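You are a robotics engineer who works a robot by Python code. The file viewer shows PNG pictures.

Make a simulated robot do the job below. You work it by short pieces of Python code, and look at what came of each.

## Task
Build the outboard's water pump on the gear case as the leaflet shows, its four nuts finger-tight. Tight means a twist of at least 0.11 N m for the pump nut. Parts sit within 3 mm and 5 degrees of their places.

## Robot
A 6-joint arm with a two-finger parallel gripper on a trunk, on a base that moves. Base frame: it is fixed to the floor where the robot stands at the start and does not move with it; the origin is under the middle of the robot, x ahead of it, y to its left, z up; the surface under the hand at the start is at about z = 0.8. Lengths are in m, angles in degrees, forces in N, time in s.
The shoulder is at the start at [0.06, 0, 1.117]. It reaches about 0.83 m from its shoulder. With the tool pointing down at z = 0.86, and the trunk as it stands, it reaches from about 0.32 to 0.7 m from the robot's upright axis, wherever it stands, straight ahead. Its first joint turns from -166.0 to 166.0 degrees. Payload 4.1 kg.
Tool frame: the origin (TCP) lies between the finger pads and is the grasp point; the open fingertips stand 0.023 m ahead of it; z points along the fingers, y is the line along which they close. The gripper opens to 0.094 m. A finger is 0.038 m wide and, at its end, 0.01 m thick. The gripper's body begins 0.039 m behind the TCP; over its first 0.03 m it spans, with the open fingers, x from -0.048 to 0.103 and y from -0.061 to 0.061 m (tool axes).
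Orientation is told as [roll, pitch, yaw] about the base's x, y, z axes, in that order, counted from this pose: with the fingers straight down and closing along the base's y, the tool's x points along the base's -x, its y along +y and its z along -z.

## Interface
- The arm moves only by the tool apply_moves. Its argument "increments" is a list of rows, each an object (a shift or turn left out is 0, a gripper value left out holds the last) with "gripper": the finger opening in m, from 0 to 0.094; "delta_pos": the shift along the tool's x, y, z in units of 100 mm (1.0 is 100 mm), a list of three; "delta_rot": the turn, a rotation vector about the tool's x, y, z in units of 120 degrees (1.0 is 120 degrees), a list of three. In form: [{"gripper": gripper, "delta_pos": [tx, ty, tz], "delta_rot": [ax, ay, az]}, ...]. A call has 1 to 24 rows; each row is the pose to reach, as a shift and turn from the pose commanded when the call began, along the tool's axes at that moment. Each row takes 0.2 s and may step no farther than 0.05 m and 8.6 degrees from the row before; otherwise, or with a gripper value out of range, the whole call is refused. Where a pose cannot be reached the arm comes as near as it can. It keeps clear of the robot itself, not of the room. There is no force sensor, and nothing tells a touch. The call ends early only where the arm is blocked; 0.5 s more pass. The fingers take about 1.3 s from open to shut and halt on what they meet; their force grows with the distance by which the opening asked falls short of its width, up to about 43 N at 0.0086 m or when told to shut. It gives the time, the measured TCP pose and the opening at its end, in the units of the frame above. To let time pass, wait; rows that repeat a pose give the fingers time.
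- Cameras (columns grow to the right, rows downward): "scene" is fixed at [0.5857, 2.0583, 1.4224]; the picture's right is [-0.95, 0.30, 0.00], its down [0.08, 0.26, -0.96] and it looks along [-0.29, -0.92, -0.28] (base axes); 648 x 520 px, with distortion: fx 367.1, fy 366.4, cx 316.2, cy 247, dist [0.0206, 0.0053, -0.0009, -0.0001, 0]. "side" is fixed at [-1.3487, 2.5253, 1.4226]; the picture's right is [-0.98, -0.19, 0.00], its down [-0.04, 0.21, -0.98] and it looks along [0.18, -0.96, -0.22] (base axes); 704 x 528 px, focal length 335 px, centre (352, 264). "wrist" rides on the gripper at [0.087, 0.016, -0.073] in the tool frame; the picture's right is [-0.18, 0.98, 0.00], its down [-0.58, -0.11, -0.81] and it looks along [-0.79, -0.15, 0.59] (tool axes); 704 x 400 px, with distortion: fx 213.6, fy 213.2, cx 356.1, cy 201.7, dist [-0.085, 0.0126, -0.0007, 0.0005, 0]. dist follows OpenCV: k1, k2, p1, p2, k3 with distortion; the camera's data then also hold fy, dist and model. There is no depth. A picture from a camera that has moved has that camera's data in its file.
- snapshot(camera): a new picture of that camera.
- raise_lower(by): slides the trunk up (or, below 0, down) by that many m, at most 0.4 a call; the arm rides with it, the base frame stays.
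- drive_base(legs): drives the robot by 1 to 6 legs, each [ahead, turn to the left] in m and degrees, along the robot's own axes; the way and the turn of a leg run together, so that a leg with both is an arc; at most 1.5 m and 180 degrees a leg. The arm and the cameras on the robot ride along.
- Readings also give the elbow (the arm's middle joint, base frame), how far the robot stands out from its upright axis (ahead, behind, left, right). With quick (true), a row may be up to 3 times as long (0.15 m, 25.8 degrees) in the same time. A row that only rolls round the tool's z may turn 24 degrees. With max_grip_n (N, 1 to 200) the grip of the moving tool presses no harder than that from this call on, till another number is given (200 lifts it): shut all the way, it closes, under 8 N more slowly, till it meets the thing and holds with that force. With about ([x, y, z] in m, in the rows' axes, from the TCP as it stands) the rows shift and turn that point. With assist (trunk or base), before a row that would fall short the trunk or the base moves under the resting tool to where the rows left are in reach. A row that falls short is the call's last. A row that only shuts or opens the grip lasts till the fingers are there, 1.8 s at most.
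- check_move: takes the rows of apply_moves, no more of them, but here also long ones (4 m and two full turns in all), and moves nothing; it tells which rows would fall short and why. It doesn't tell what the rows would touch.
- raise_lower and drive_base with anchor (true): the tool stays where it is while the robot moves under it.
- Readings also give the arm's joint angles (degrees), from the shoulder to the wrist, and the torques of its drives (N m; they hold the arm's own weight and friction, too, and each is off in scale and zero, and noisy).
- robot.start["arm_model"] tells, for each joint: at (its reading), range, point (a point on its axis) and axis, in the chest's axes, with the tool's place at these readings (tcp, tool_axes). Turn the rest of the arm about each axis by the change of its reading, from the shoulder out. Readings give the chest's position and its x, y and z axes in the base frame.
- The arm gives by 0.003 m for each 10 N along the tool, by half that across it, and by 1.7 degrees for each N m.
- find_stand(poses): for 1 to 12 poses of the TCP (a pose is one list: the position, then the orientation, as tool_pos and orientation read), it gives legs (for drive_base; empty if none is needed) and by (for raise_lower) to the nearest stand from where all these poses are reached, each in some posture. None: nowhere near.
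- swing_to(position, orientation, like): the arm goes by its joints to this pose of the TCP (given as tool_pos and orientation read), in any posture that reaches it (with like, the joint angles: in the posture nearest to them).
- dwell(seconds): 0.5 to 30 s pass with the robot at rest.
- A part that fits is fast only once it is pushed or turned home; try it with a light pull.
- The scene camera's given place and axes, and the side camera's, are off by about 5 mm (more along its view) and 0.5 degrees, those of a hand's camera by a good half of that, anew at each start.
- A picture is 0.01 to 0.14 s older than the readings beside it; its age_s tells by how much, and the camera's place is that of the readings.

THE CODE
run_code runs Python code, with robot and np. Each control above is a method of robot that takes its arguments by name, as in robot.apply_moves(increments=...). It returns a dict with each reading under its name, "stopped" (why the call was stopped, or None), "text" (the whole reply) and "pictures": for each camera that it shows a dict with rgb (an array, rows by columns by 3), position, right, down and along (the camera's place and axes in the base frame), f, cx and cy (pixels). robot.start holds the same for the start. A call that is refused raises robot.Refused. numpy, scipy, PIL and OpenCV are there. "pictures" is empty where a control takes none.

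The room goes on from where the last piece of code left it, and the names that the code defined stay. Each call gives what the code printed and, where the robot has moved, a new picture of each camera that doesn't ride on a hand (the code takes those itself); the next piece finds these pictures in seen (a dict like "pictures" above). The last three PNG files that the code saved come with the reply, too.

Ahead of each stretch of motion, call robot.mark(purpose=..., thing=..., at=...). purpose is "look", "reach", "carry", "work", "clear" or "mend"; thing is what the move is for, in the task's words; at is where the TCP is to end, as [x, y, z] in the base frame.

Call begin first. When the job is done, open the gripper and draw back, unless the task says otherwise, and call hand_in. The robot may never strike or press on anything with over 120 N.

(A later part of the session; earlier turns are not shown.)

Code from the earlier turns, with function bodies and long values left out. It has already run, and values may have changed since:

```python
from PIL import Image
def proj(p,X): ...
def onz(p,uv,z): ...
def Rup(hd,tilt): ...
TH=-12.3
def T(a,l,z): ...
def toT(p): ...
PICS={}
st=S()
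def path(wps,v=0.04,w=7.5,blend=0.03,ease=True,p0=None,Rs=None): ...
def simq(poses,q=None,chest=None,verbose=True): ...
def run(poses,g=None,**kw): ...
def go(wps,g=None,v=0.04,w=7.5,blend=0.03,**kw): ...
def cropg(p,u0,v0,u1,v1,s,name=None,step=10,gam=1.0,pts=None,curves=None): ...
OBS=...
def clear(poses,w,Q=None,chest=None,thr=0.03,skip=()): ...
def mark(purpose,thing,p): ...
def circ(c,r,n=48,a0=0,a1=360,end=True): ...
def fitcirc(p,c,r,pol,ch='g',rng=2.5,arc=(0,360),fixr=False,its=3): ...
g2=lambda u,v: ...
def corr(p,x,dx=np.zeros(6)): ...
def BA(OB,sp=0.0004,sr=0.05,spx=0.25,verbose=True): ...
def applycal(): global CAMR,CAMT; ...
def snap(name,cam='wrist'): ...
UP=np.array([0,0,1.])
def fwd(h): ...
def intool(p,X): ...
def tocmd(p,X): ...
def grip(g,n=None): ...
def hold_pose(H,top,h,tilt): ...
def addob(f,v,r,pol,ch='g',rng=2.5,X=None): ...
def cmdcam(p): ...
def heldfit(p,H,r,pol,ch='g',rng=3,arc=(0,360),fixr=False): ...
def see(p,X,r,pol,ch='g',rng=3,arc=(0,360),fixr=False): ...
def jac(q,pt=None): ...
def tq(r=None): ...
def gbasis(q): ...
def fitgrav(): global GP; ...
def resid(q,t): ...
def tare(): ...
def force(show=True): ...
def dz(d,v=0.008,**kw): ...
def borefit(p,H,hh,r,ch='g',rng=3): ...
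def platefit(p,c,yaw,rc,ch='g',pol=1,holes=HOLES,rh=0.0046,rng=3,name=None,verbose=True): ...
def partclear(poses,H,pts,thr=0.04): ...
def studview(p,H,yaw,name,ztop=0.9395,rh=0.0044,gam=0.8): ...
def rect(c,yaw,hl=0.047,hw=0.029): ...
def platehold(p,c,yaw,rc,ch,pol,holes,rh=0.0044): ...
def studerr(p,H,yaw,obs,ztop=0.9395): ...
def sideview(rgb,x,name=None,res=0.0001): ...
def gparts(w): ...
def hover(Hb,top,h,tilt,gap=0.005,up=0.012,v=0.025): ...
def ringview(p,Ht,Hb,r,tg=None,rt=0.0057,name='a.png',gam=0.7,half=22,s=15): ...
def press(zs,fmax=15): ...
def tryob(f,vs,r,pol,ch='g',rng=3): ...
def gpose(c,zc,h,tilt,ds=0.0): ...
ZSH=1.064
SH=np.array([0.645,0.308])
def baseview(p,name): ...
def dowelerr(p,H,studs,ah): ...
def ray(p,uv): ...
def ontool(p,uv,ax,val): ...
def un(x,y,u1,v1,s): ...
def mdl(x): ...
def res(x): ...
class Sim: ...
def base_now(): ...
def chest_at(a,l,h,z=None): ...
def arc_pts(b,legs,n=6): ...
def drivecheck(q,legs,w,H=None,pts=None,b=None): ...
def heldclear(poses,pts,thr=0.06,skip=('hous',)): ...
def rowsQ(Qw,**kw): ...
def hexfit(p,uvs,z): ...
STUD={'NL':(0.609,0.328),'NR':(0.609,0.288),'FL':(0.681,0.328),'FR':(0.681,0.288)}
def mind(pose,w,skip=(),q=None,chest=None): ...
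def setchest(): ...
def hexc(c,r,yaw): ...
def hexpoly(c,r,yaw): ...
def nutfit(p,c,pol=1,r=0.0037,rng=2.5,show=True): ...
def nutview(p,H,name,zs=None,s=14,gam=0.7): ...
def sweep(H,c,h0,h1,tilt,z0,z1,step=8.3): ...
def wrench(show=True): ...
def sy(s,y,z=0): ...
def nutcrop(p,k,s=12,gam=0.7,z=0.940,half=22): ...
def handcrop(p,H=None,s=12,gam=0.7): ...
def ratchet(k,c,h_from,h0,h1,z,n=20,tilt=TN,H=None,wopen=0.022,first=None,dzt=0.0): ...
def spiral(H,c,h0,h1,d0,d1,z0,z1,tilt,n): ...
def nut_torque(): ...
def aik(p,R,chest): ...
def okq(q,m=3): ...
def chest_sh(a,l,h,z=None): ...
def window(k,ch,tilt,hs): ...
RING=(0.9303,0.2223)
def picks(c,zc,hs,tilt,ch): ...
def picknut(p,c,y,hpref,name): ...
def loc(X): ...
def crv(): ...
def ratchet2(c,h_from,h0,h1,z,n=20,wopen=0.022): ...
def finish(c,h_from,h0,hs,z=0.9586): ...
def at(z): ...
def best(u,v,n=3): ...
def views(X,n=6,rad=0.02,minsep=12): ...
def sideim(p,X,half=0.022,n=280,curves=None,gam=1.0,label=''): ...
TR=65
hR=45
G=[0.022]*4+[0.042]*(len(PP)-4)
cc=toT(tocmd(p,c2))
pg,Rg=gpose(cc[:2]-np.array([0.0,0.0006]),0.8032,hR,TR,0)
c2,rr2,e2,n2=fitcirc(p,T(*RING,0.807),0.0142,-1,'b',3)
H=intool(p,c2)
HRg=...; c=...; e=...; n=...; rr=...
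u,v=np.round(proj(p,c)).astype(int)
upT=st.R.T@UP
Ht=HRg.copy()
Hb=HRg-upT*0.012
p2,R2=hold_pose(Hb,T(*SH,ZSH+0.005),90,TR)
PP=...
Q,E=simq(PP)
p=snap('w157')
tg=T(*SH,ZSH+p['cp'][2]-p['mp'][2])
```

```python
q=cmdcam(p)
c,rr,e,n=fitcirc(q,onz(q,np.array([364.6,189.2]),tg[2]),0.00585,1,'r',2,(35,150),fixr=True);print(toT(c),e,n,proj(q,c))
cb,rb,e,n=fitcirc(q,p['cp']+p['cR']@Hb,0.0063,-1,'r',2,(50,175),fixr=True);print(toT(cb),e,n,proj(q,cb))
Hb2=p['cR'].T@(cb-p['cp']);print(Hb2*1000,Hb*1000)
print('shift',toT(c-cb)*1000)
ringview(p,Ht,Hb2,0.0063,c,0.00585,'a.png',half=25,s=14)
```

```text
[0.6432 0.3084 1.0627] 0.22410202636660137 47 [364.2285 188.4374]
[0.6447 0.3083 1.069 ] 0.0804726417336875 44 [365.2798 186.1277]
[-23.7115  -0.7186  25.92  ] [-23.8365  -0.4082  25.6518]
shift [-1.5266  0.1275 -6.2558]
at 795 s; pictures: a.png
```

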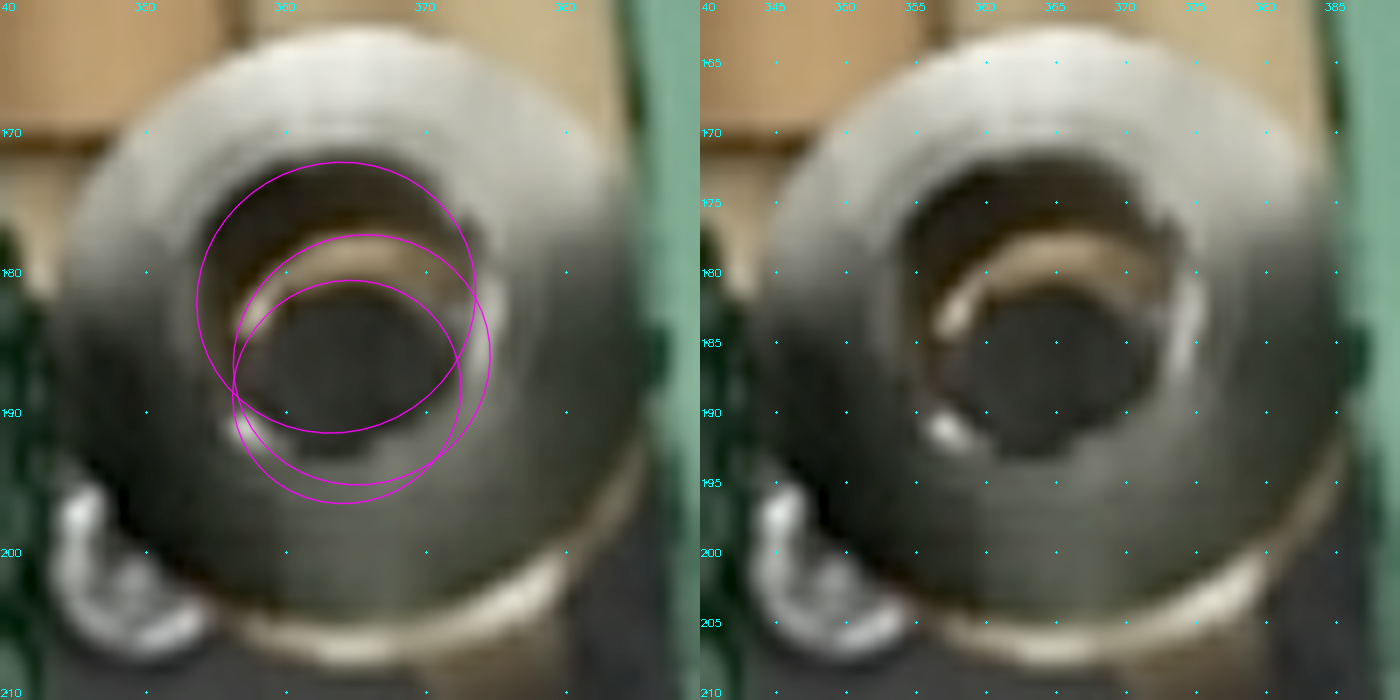

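```python
Hb=Hb2
run([(st.p+T(-0.0014,-0.0001,-0.0045),st.R)]);force()
p=snap('w158');q=cmdcam(p);zs=ZSH+p['cp'][2]-p['mp'][2];cb=p['cp']+p['cR']@Hb
c,rr,e,n=fitcirc(q,T(*toT(cb)[:2],zs),0.00585,1,'r',2,(35,150),fixr=True);print(toT(c-cb)*1000,e,n)
ringview(p,Ht,Hb,0.0063,c,0.00585,'a.png',half=25,s=14)
```

```text
t 795.3 T [0.6445 0.2937 1.0963] err mm [ 0.5 -1.  -0.6] rot [-0.11 -0.02 -0.29] w 0.0263 q [  3.1  19.2 119.3  56.6  85.4  37.6] tq [-0.62, -11.48, 0.45, -5.84, 0.71, 0.81, 0.12] cz 1.1176
   force on tool (a,l,z) [0.1 0.4 0.4] res [-0.01 -0.49 -0.12 -0.11 -0.09  0.04]
[ 0.3003 -0.6859  0.1442] 0.15887416274689944 47
at 795 s; pictures: scene, side, a.png
```

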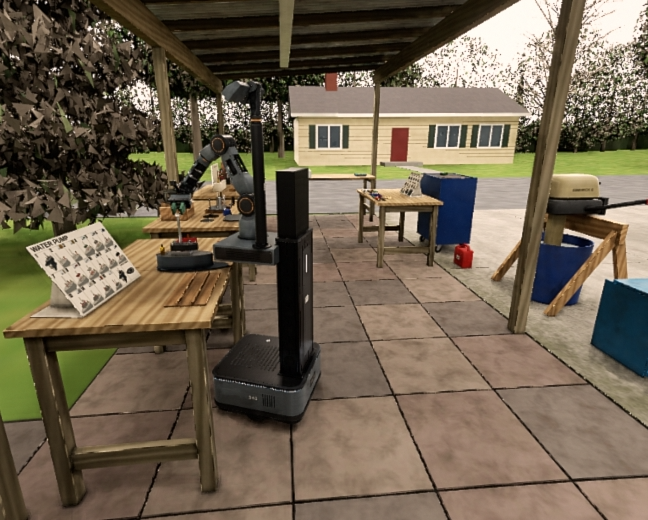

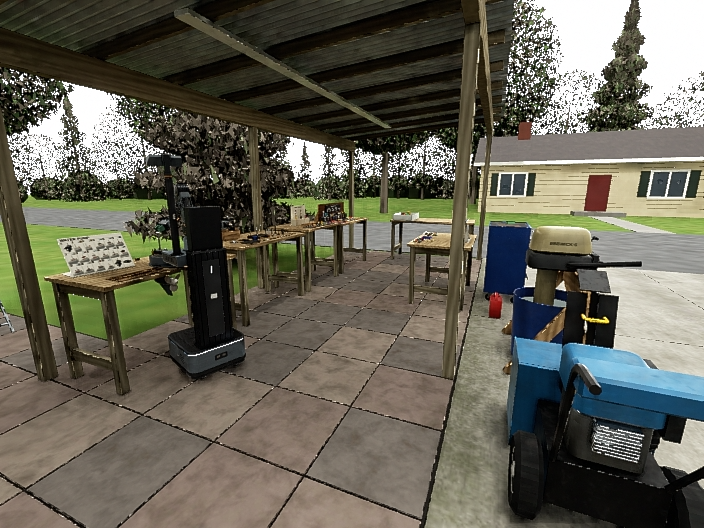

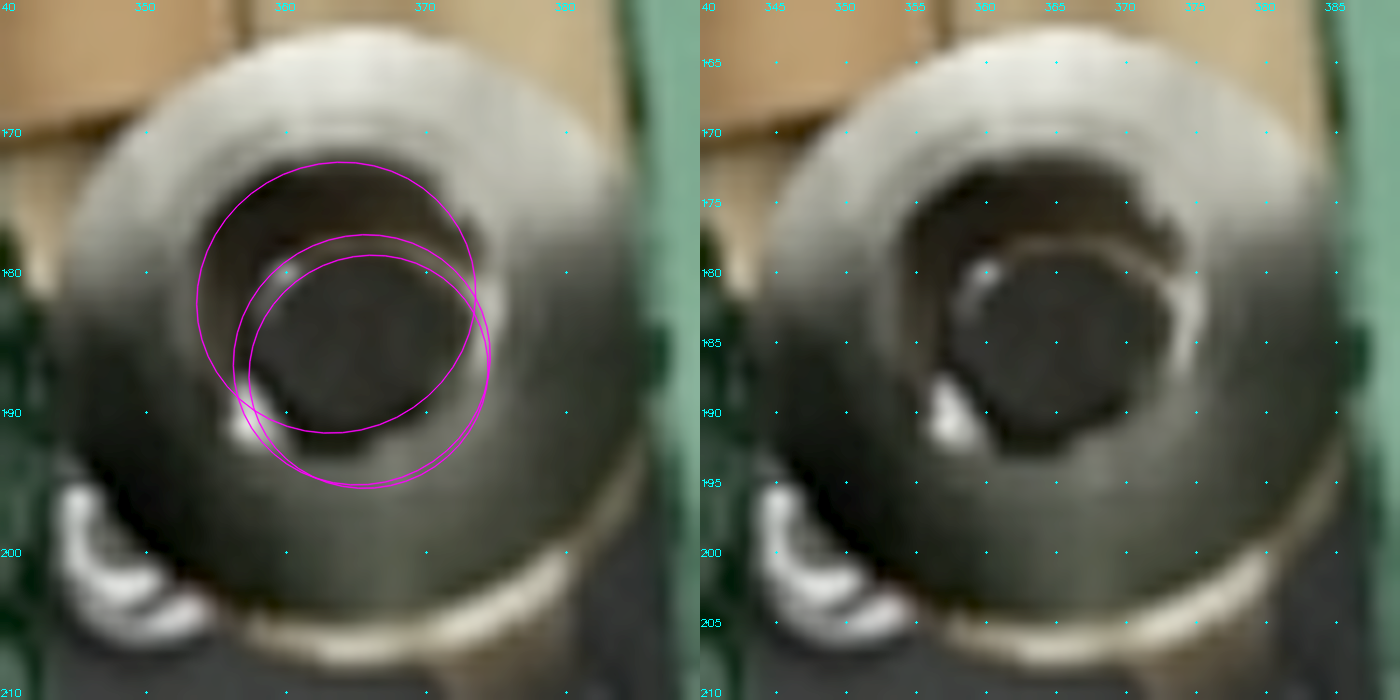

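```python
p0=st.p+T(0.0002,-0.0004,0);zt=st.p[2]
run([at(zt-0.002),at(zt-0.004),at(zt-0.006)]);F=force()
if F[2]<4:
    run([at(zt-0.010),at(zt-0.016),at(zt-0.022)]);F=force()
p=snap('w159');Image.fromarray(cropg(p,300,120,430,240,6,step=0)).save('a.png')
```

```text
t 796.1 T [0.645  0.292  1.0923] err mm [ 0.8 -2.3  1.4] rot [-0.01 -0.04 -0.19] w 0.0264 q [  3.3  19.9 119.3  56.5  85.2  36.9] tq [-0.65, -9.66, 0.44, -4.86, 0.5, 0.31, 0.06] cz 1.1176
   force on tool (a,l,z) [-0.6 -0.3  4.3] res [-0.04  1.44  0.79 -0.31 -0.59 -0.02]
at 796 s; pictures: scene, side, a.png
```

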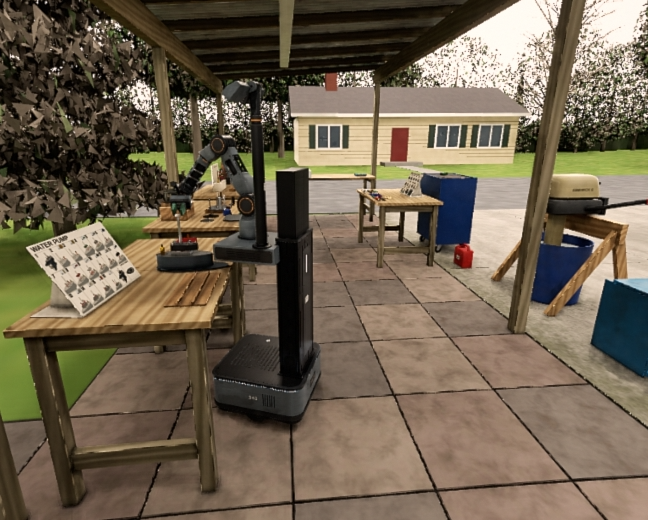

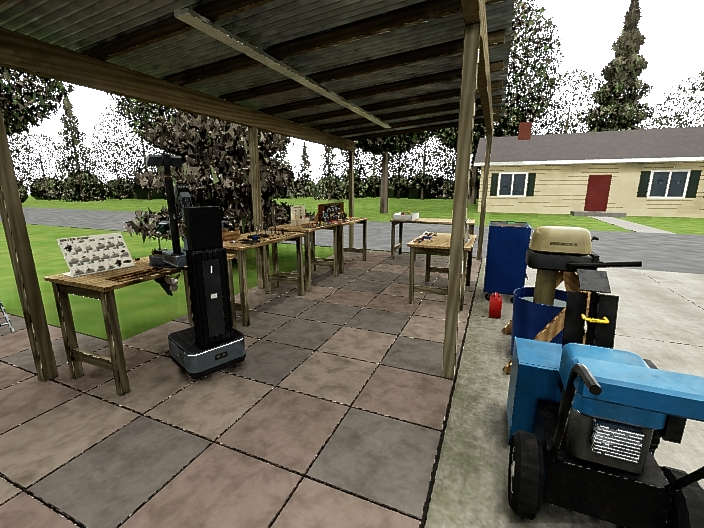

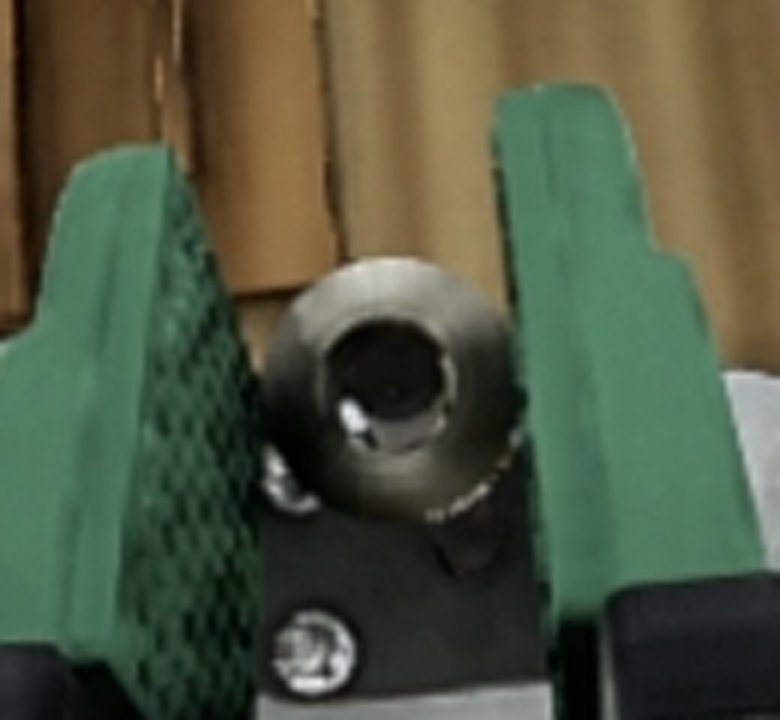

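```python
ims=[cropg(PICS[k],340,158,392,212,13,step=5,gam=0.5) for k in ('w158','w159')]
Image.fromarray(np.hstack(ims)).save('a.png')
for k in ('w157','w158','w159'):
    pp=PICS[k];q=cmdcam(pp)
    c,rr,e,n=fitcirc(q,pp['cp']+pp['cR']@(Ht-upT*0.004),0.014,-1,'g',2,(40,140),fixr=True);print(k,(pp['cR'].T@(c-pp['cp'])*1000).round(2),e)
```

```text
w157 [-16.53  -0.35  22.4 ] 0.09402661458309572
w158 [-16.53  -0.37  22.39] 0.13242755745321075
w159 [-16.47  -0.49  22.53] 0.10981649671035829
at 796 s; pictures: a.png
```

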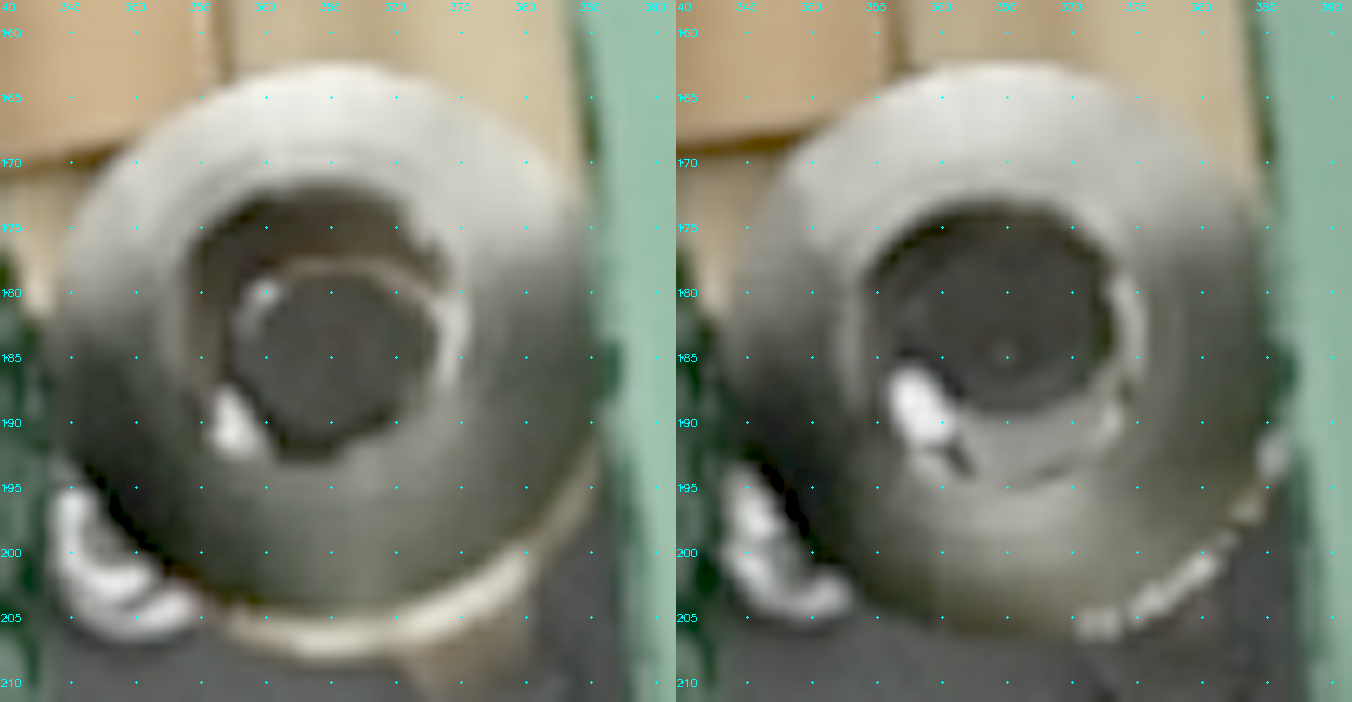

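```python
p0=st.p+T(0.0,0.0010,0);zt=st.p[2]
run([at(zt)]);F=force()
p=snap('w160');ims=[cropg(PICS[k],340,158,392,212,13,step=5,gam=0.5) for k in ('w159','w160')]
Image.fromarray(np.hstack(ims)).save('a.png')
```

```text
t 796.4 T [0.645  0.2921 1.0922] err mm [ 0.8 -3.2  1.3] rot [-0.02 -0.08 -0.28] w 0.0264 q [  3.3  19.9 119.3  56.6  85.1  36.9] tq [-1.62, -10.42, 0.42, -4.59, 0.57, 0.3, 0.12] cz 1.1176
   force on tool (a,l,z) [-1.  -2.6  5. ] res [-1.01  0.68  1.06 -0.24 -0.6   0.04]
at 796 s; pictures: scene, side, a.png
```

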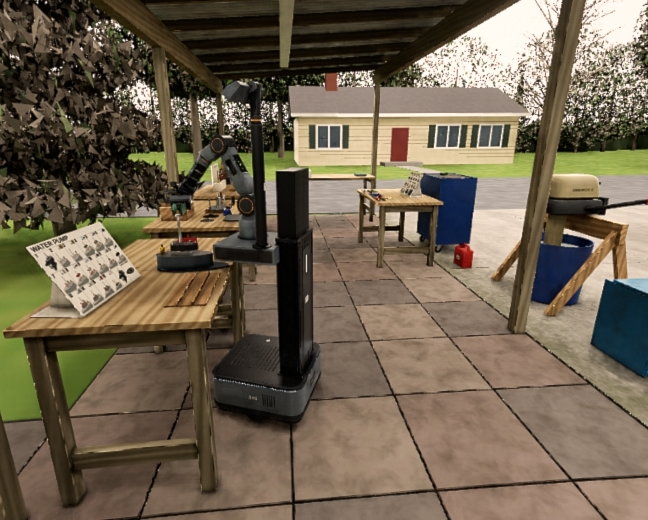

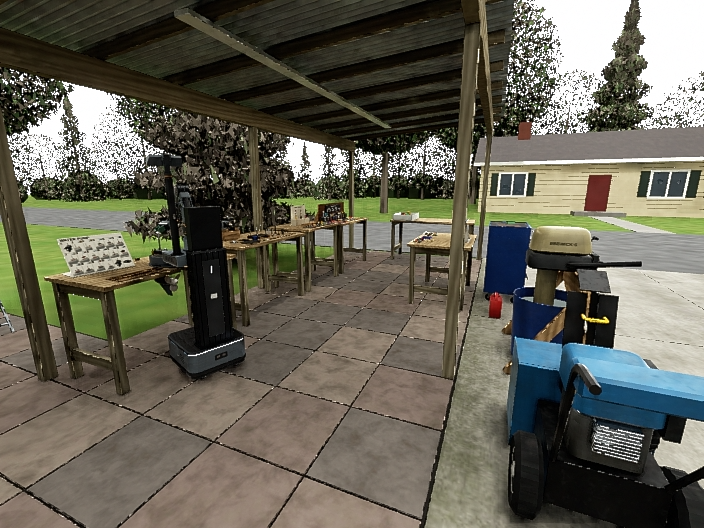

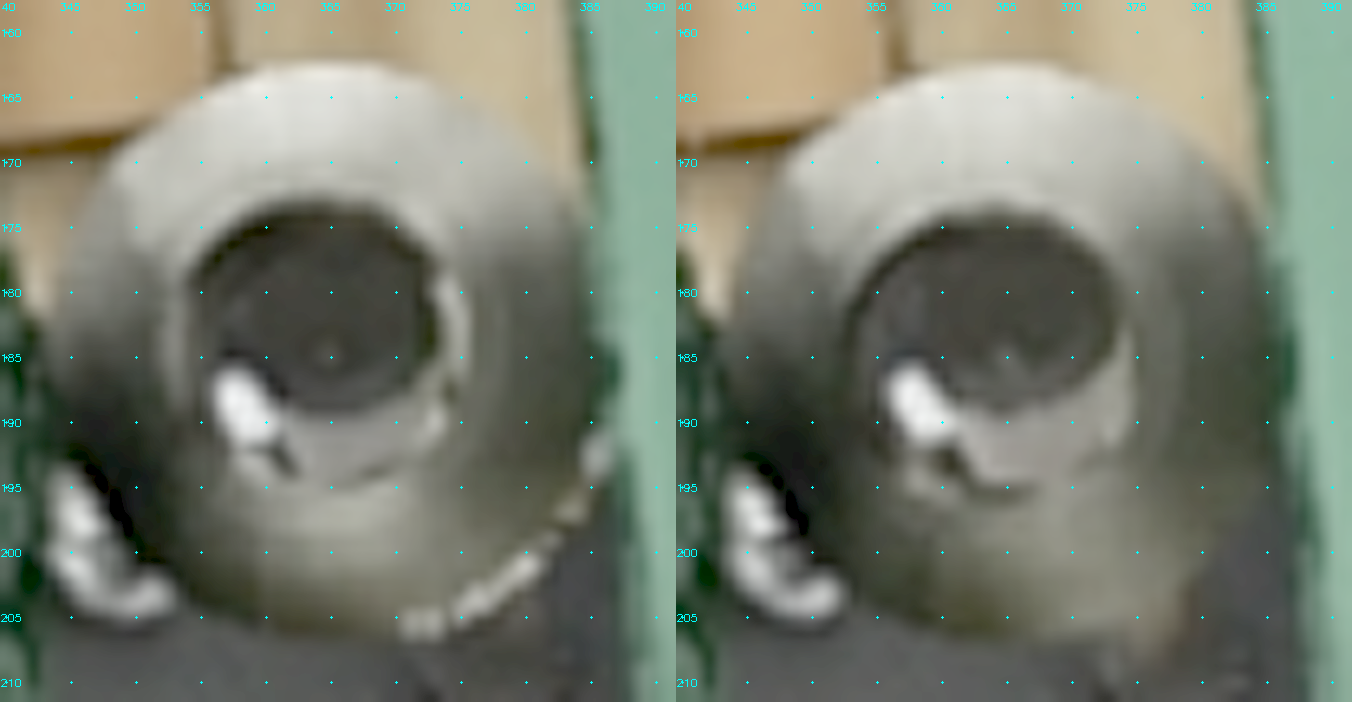

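```python
mark('mend','white ring',st.p+T(0,0.0004,0.002))
p0=st.p+T(0.0,0.0004,0);zt=st.p[2]
run([at(zt+0.002)],max_grip_n=8);F=force()
p=snap('w161');ims=[cropg(PICS[k],340,158,392,212,13,step=5,gam=0.5) for k in ('w160','w161')]
Image.fromarray(np.hstack(ims)).save('a.png')
```

```text
t 797.2 T [0.6449 0.2936 1.0934] err mm [ 0.6 -2.1  0.5] rot [-0.12 -0.06  0.02] w 0.0269 q [  2.9  19.9 119.2  56.5  85.3  37. ] tq [-0.45, -11.45, 0.34, -5.88, 0.81, 0.91, 0.07] cz 1.1176
   force on tool (a,l,z) [-0.   0.6 -0.4] res [ 0.16 -0.34 -0.22  0.    0.01 -0.01]
at 797 s; pictures: scene, side, a.png
```

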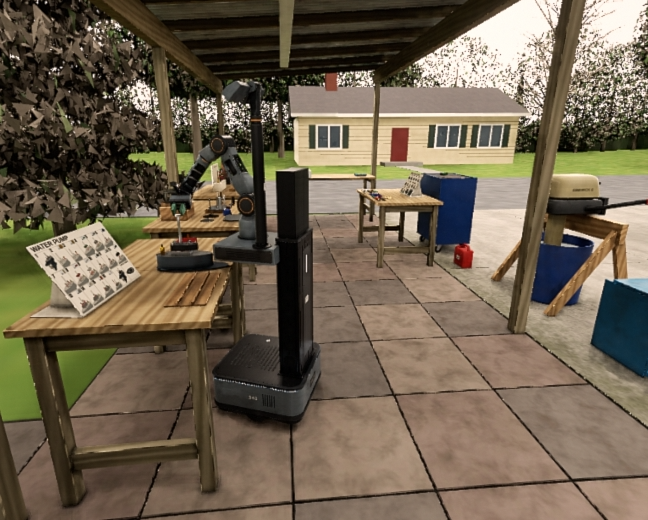

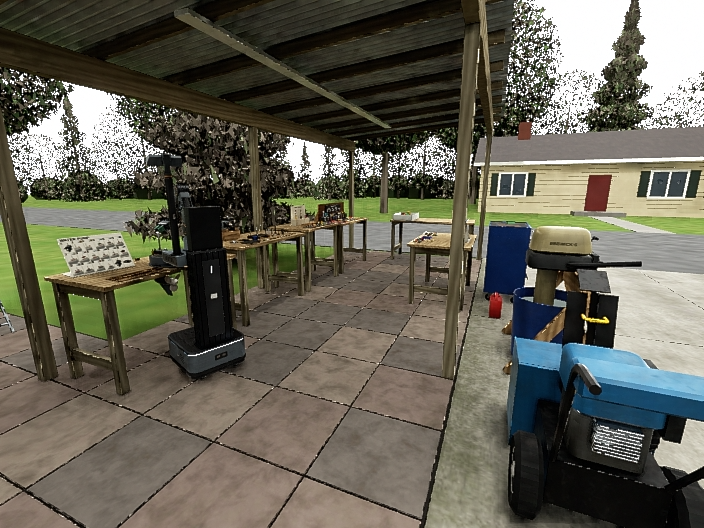

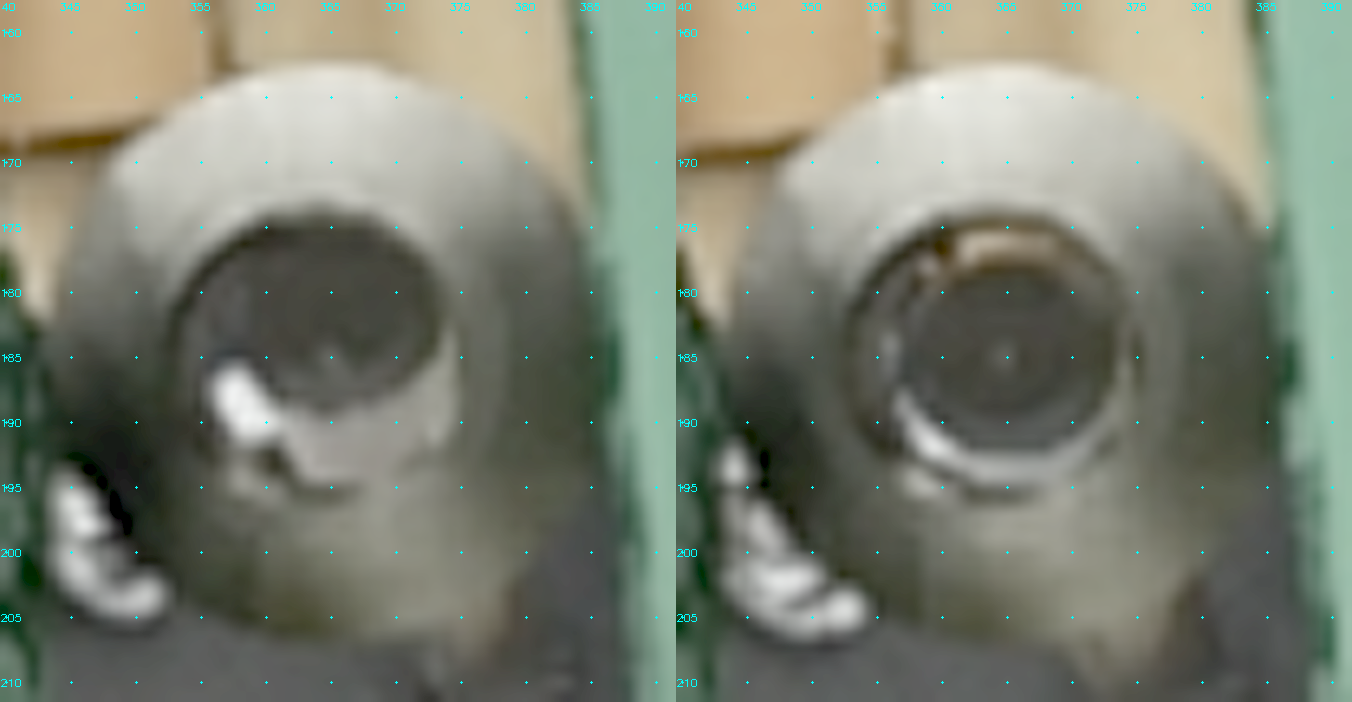

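```python
zt=st.p[2]
run([at(zt-0.0015),at(zt-0.003),at(zt-0.0045)]);F=force()
p=snap('w162');ims=[cropg(PICS[k],340,158,392,212,13,step=5,gam=0.5) for k in ('w161','w162')]
Image.fromarray(np.hstack(ims)).save('a.png')
```

```text
t 798.1 T [0.6443 0.2951 1.09  ] err mm [ 0.1 -0.6  1.6] rot [-0.02 -0.08  0.02] w 0.0269 q [  2.9  20.4 119.3  56.6  85.   36.5] tq [-0.57, -10.83, 0.48, -5.38, 0.67, 0.58, 0.03] cz 1.1176
   force on tool (a,l,z) [-0.5  0.2  2. ] res [ 0.04  0.35  0.22 -0.13 -0.33 -0.05]
at 798 s; pictures: scene, side, a.png
```

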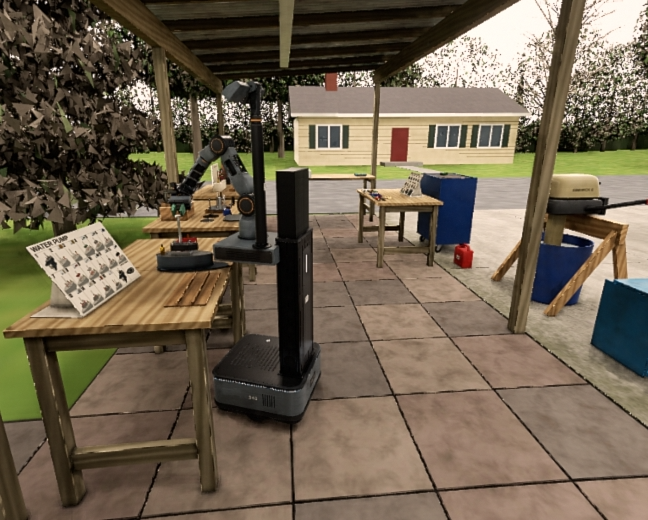

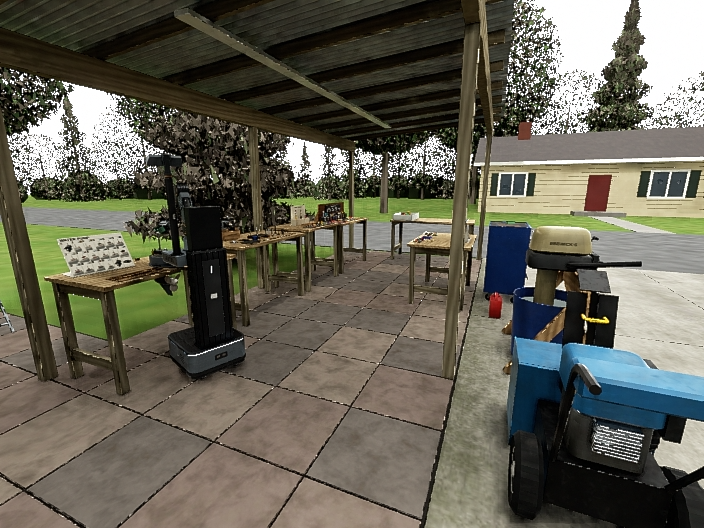

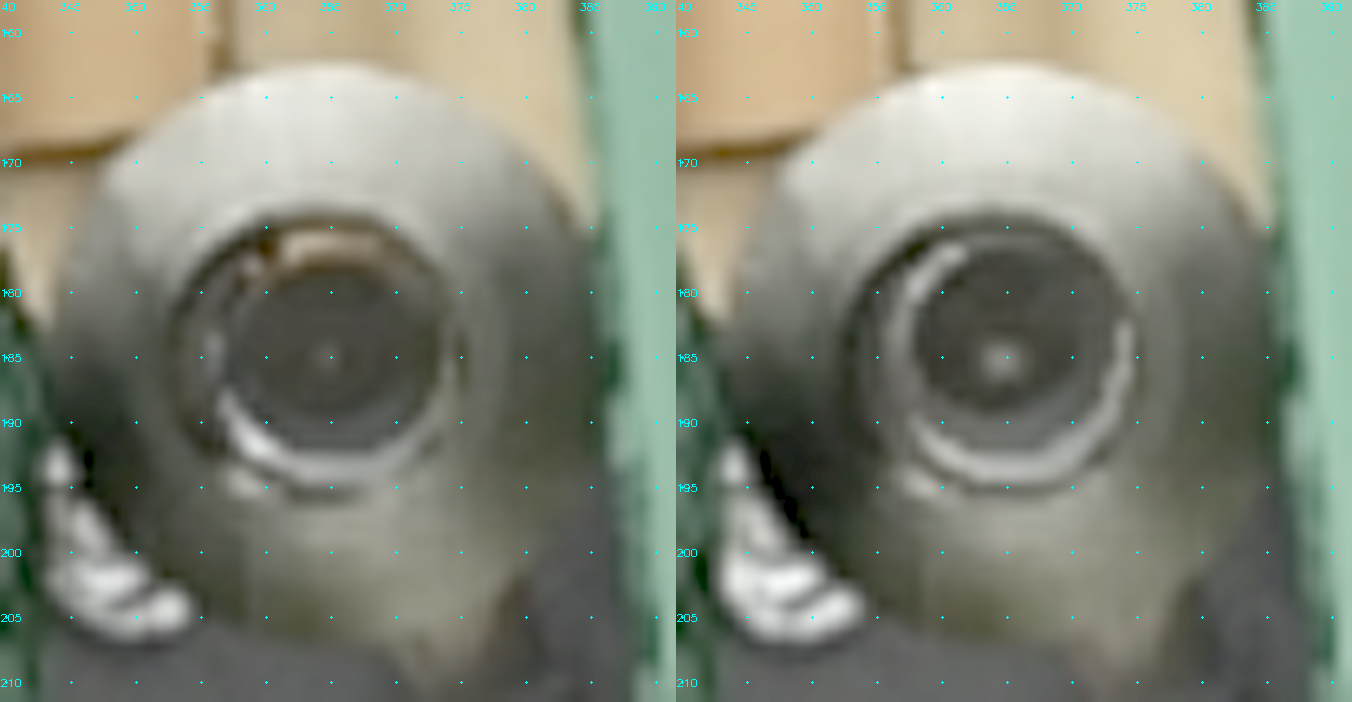

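```python
zt=st.p[2]
run([at(zt-0.0015),at(zt-0.003)]);F=force()
p=snap('w163');ims=[cropg(PICS[k],340,158,392,212,13,step=5,gam=0.5) for k in ('w162','w163')]
Image.fromarray(np.hstack(ims)).save('a.png')
```

```text
t 798.8 T [0.6443 0.2952 1.0871] err mm [ 0.1 -0.5  1.7] rot [ 0.27 -0.19  0.33] w 0.0269 q [  2.9  20.8 119.4  56.8  84.9  36. ] tq [0.44, -9.3, 0.34, -4.93, 0.05, -0.01, 0.05] cz 1.1177
   force on tool (a,l,z) [0.3 3.1 5.9] res [ 1.05  1.94  0.62 -0.75 -0.93 -0.03]
at 799 s; pictures: scene, side, a.png
```

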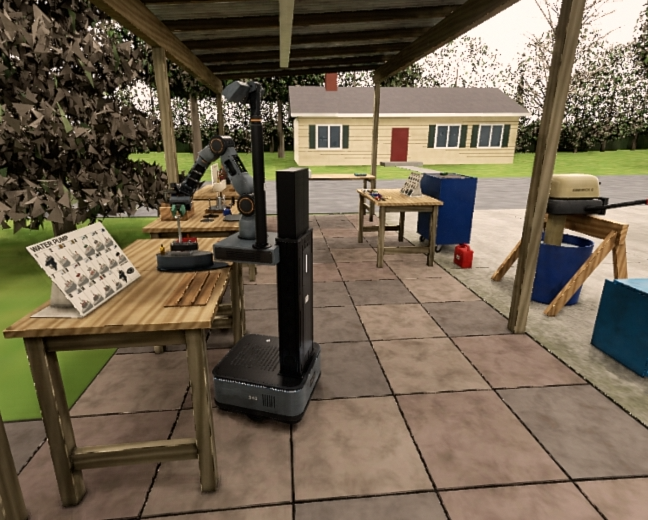

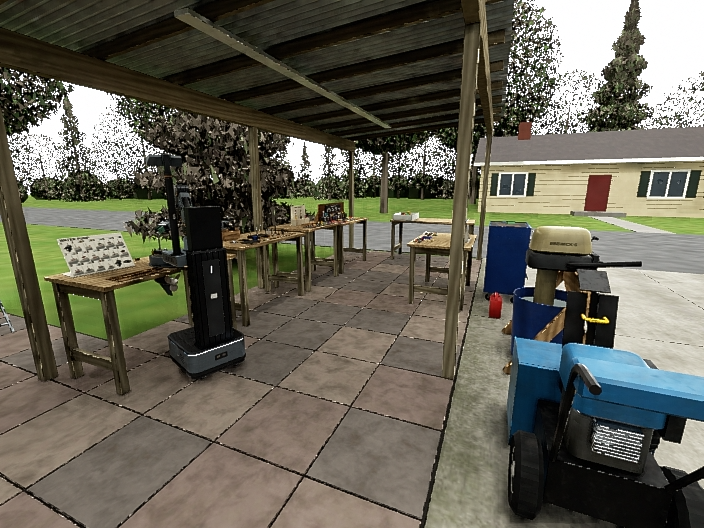

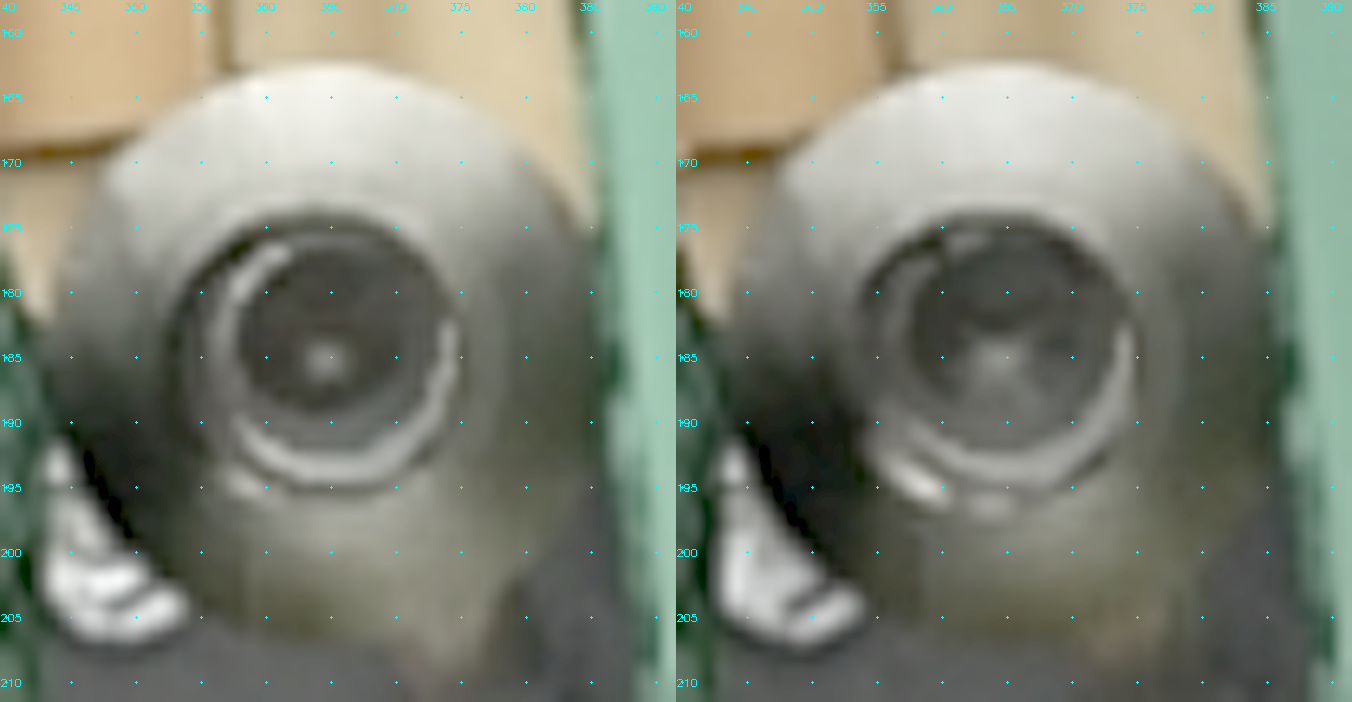

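```python
p0=st.p+T(0.0,0.0013,0);zt=st.p[2]
run([at(zt),at(zt-0.001)]);F=force()
p=snap('w164');ims=[cropg(PICS[k],340,158,392,212,13,step=5,gam=0.5) for k in ('w163','w164')]
Image.fromarray(np.hstack(ims)).save('a.png')
```

```text
t 799.2 T [0.6442 0.2954 1.0868] err mm [-0.1 -1.6  2.4] rot [ 0.13 -0.33 -0.03] w 0.0269 q [  2.9  20.6 119.6  56.8  84.7  35.9] tq [-0.04, -8.55, 0.4, -3.74, -0.17, 0.09, 0.1] cz 1.1176
   force on tool (a,l,z) [1.8 1.3 7.2] res [ 0.57  2.64  1.82 -0.97 -0.83  0.02]
at 799 s; pictures: scene, side, a.png
```

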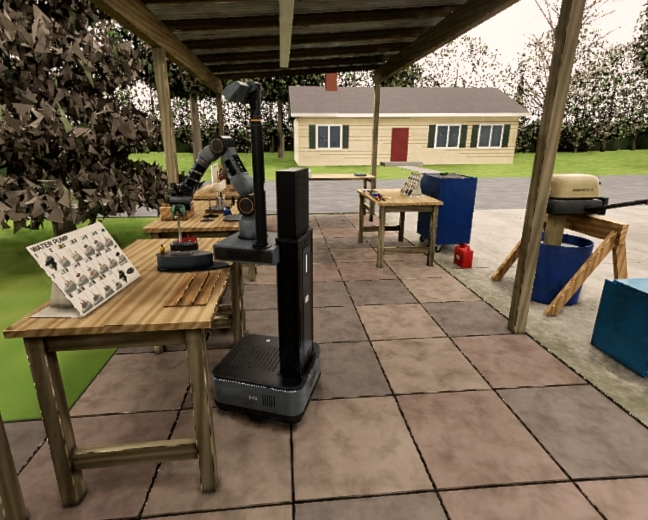

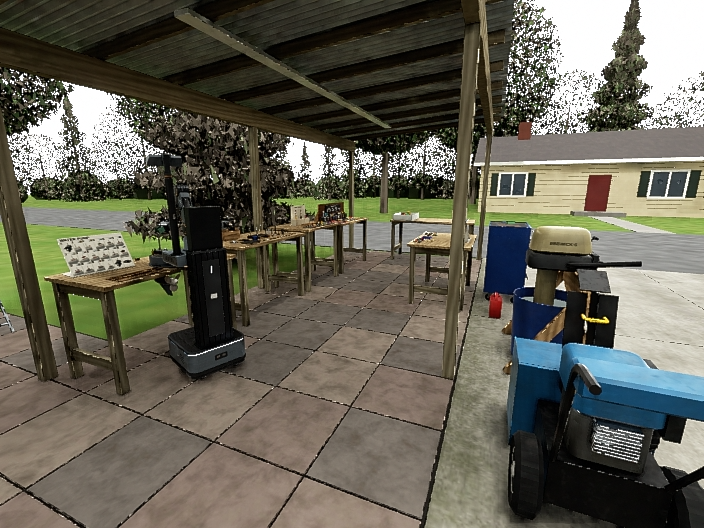

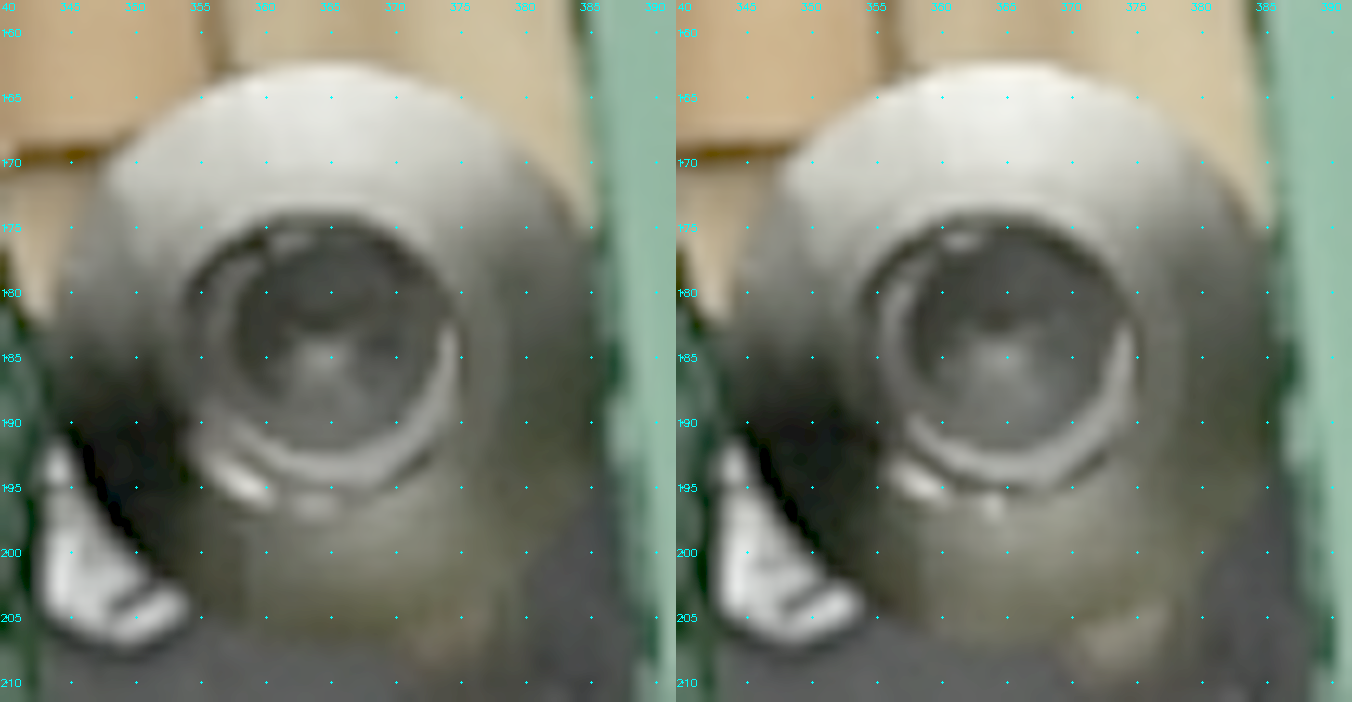

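```python
Hc=Hb+upT*0.005
cR_=st.p+st.R@Hc+T(0,-0.0006,0);print(toT(cR_),toT(st.mp+st.mR@Hc))
S=[hold_pose(Hc,cR_+UP*dz,90,t) for dz,t in [(0.002,64),(0.003,59.5),(0.003,55),(0.003,51.5)]]
Q,E=simq(S);clear(S,0.027,Q,thr=0.05)
run(S);F=force()
p=snap('w165');ims=[cropg(PICS[k],340,158,392,212,13,step=5,gam=0.5) for k in ('w164','w165')]
Image.fromarray(np.hstack(ims)).save('a.png')
```

```text
[0.6435 0.3099 1.057 ] [0.6436 0.309  1.0594]
n 4 maxerr 0.0 maxstep [1. 2. 0. 2. 3. 3.] min [ -1.  14. 120.  50.  75.  37.] max [  3.  20. 121.  56.  84.  44.] end [ -1.  14. 121.  50.  75.  44.]
clear: fing-shaft 7.4@2
t 800.4 T [0.6444 0.3023 1.0906] err mm [ 0.2 -0.9  0.8] rot [-0.15  0.23 -0.17] w 0.0267 q [ -1.2  14.1 120.5  49.7  75.3  44.2] tq [-0.62, -10.66, 0.34, -6.44, 0.77, 0.77, 0.1] cz 1.1176
   force on tool (a,l,z) [ 0.2  0.4 -0.7] res [-0.01 -0.54 -0.26 -0.02  0.06  0.03]
at 800 s; pictures: scene, side, a.png
```

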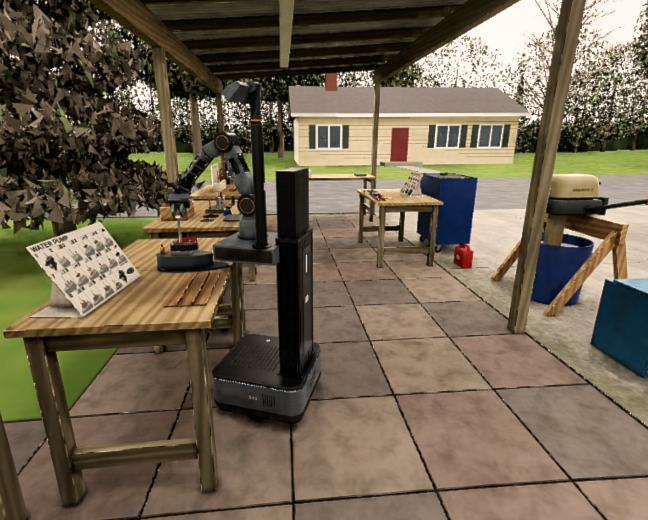

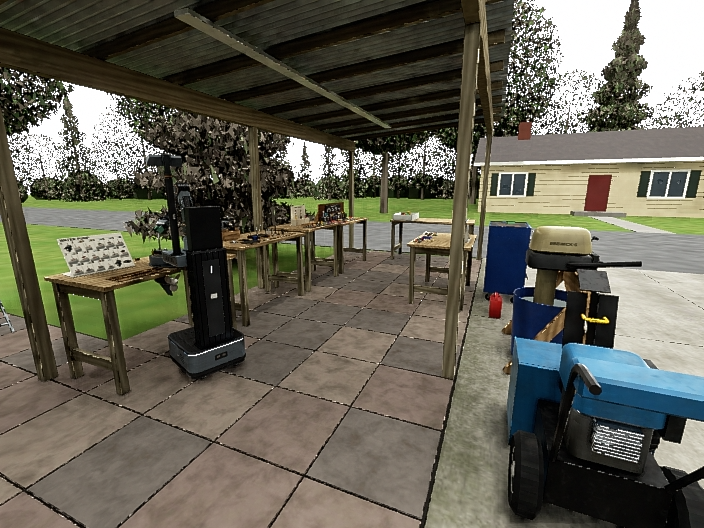

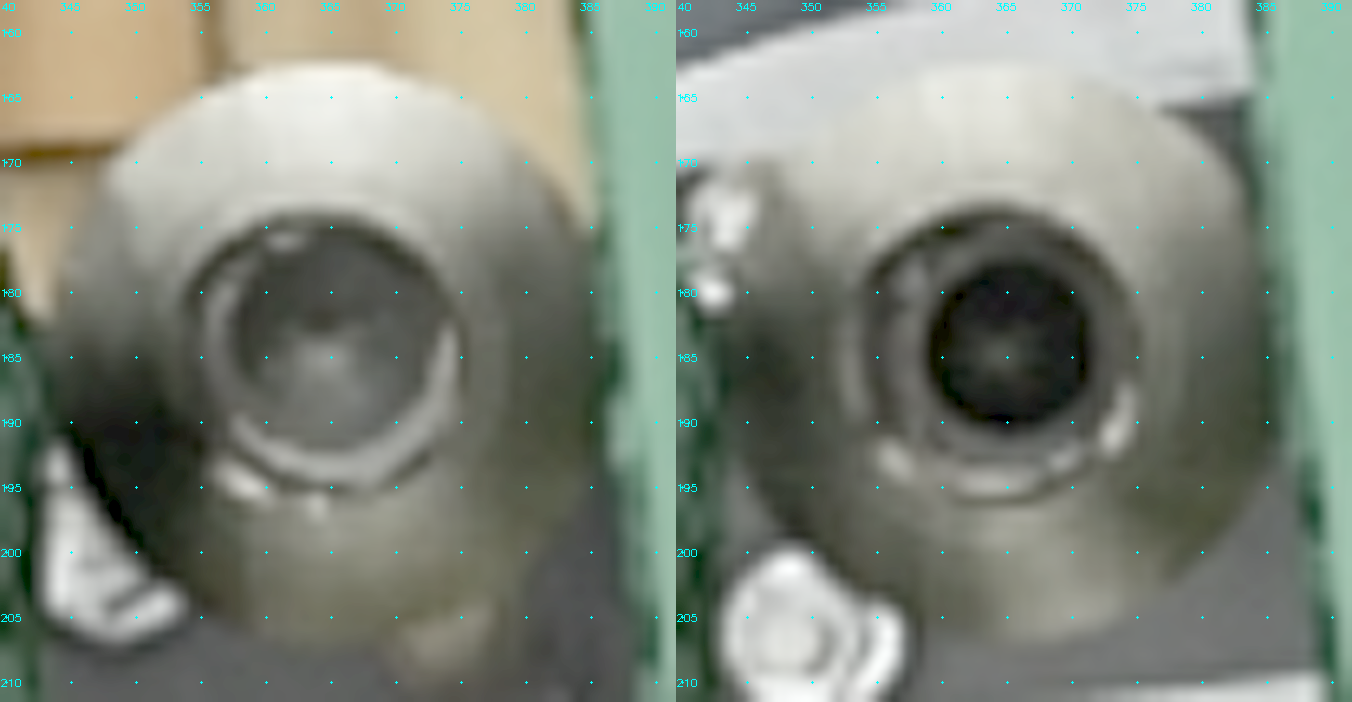

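```python
mark('carry','white ring',hold_pose(Hc,T(*SH,0.9325),90,62)[0])
p0=st.p.copy();zt=st.p[2]
run([at(zt-0.002),at(zt-0.004),at(zt-0.006)]);F=force()
if F[2]<4:
    run([at(zt-0.009),at(zt-0.013),at(zt-0.016)]);F=force()
p=snap('w166');ims=[cropg(PICS[k],340,158,392,212,13,step=5,gam=0.5) for k in ('w165','w166')]
Image.fromarray(np.hstack(ims)).save('a.png')
```

```text
t 801.3 T [0.6449 0.3019 1.0843] err mm [ 0.7 -1.3  0.5] rot [ 0.14  0.16 -0.17] w 0.0267 q [ -1.2  15.1 120.5  50.   74.8  43.4] tq [-0.85, -10.46, 0.51, -6.67, 0.93, 0.46, 0.07] cz 1.1176
   force on tool (a,l,z) [-1.8 -0.3  0.6] res [-0.24 -0.16 -0.57  0.15 -0.26 -0.  ]
t 802.3 T [0.6449 0.3016 1.0735] err mm [ 0.6 -1.6 -0.3] rot [ 0.12  0.1  -0.14] w 0.0267 q [ -1.2  16.2 121.1  50.4  73.7  42.1] tq [-0.68, -10.35, 0.51, -5.97, 0.79, 0.7, 0.06] cz 1.1176
   force on tool (a,l,z) [-0.3 -0.2  0.2] res [-0.07  0.09 -0.02  0.03 -0.03 -0.01]
at 802 s; pictures: scene, side, a.png
```

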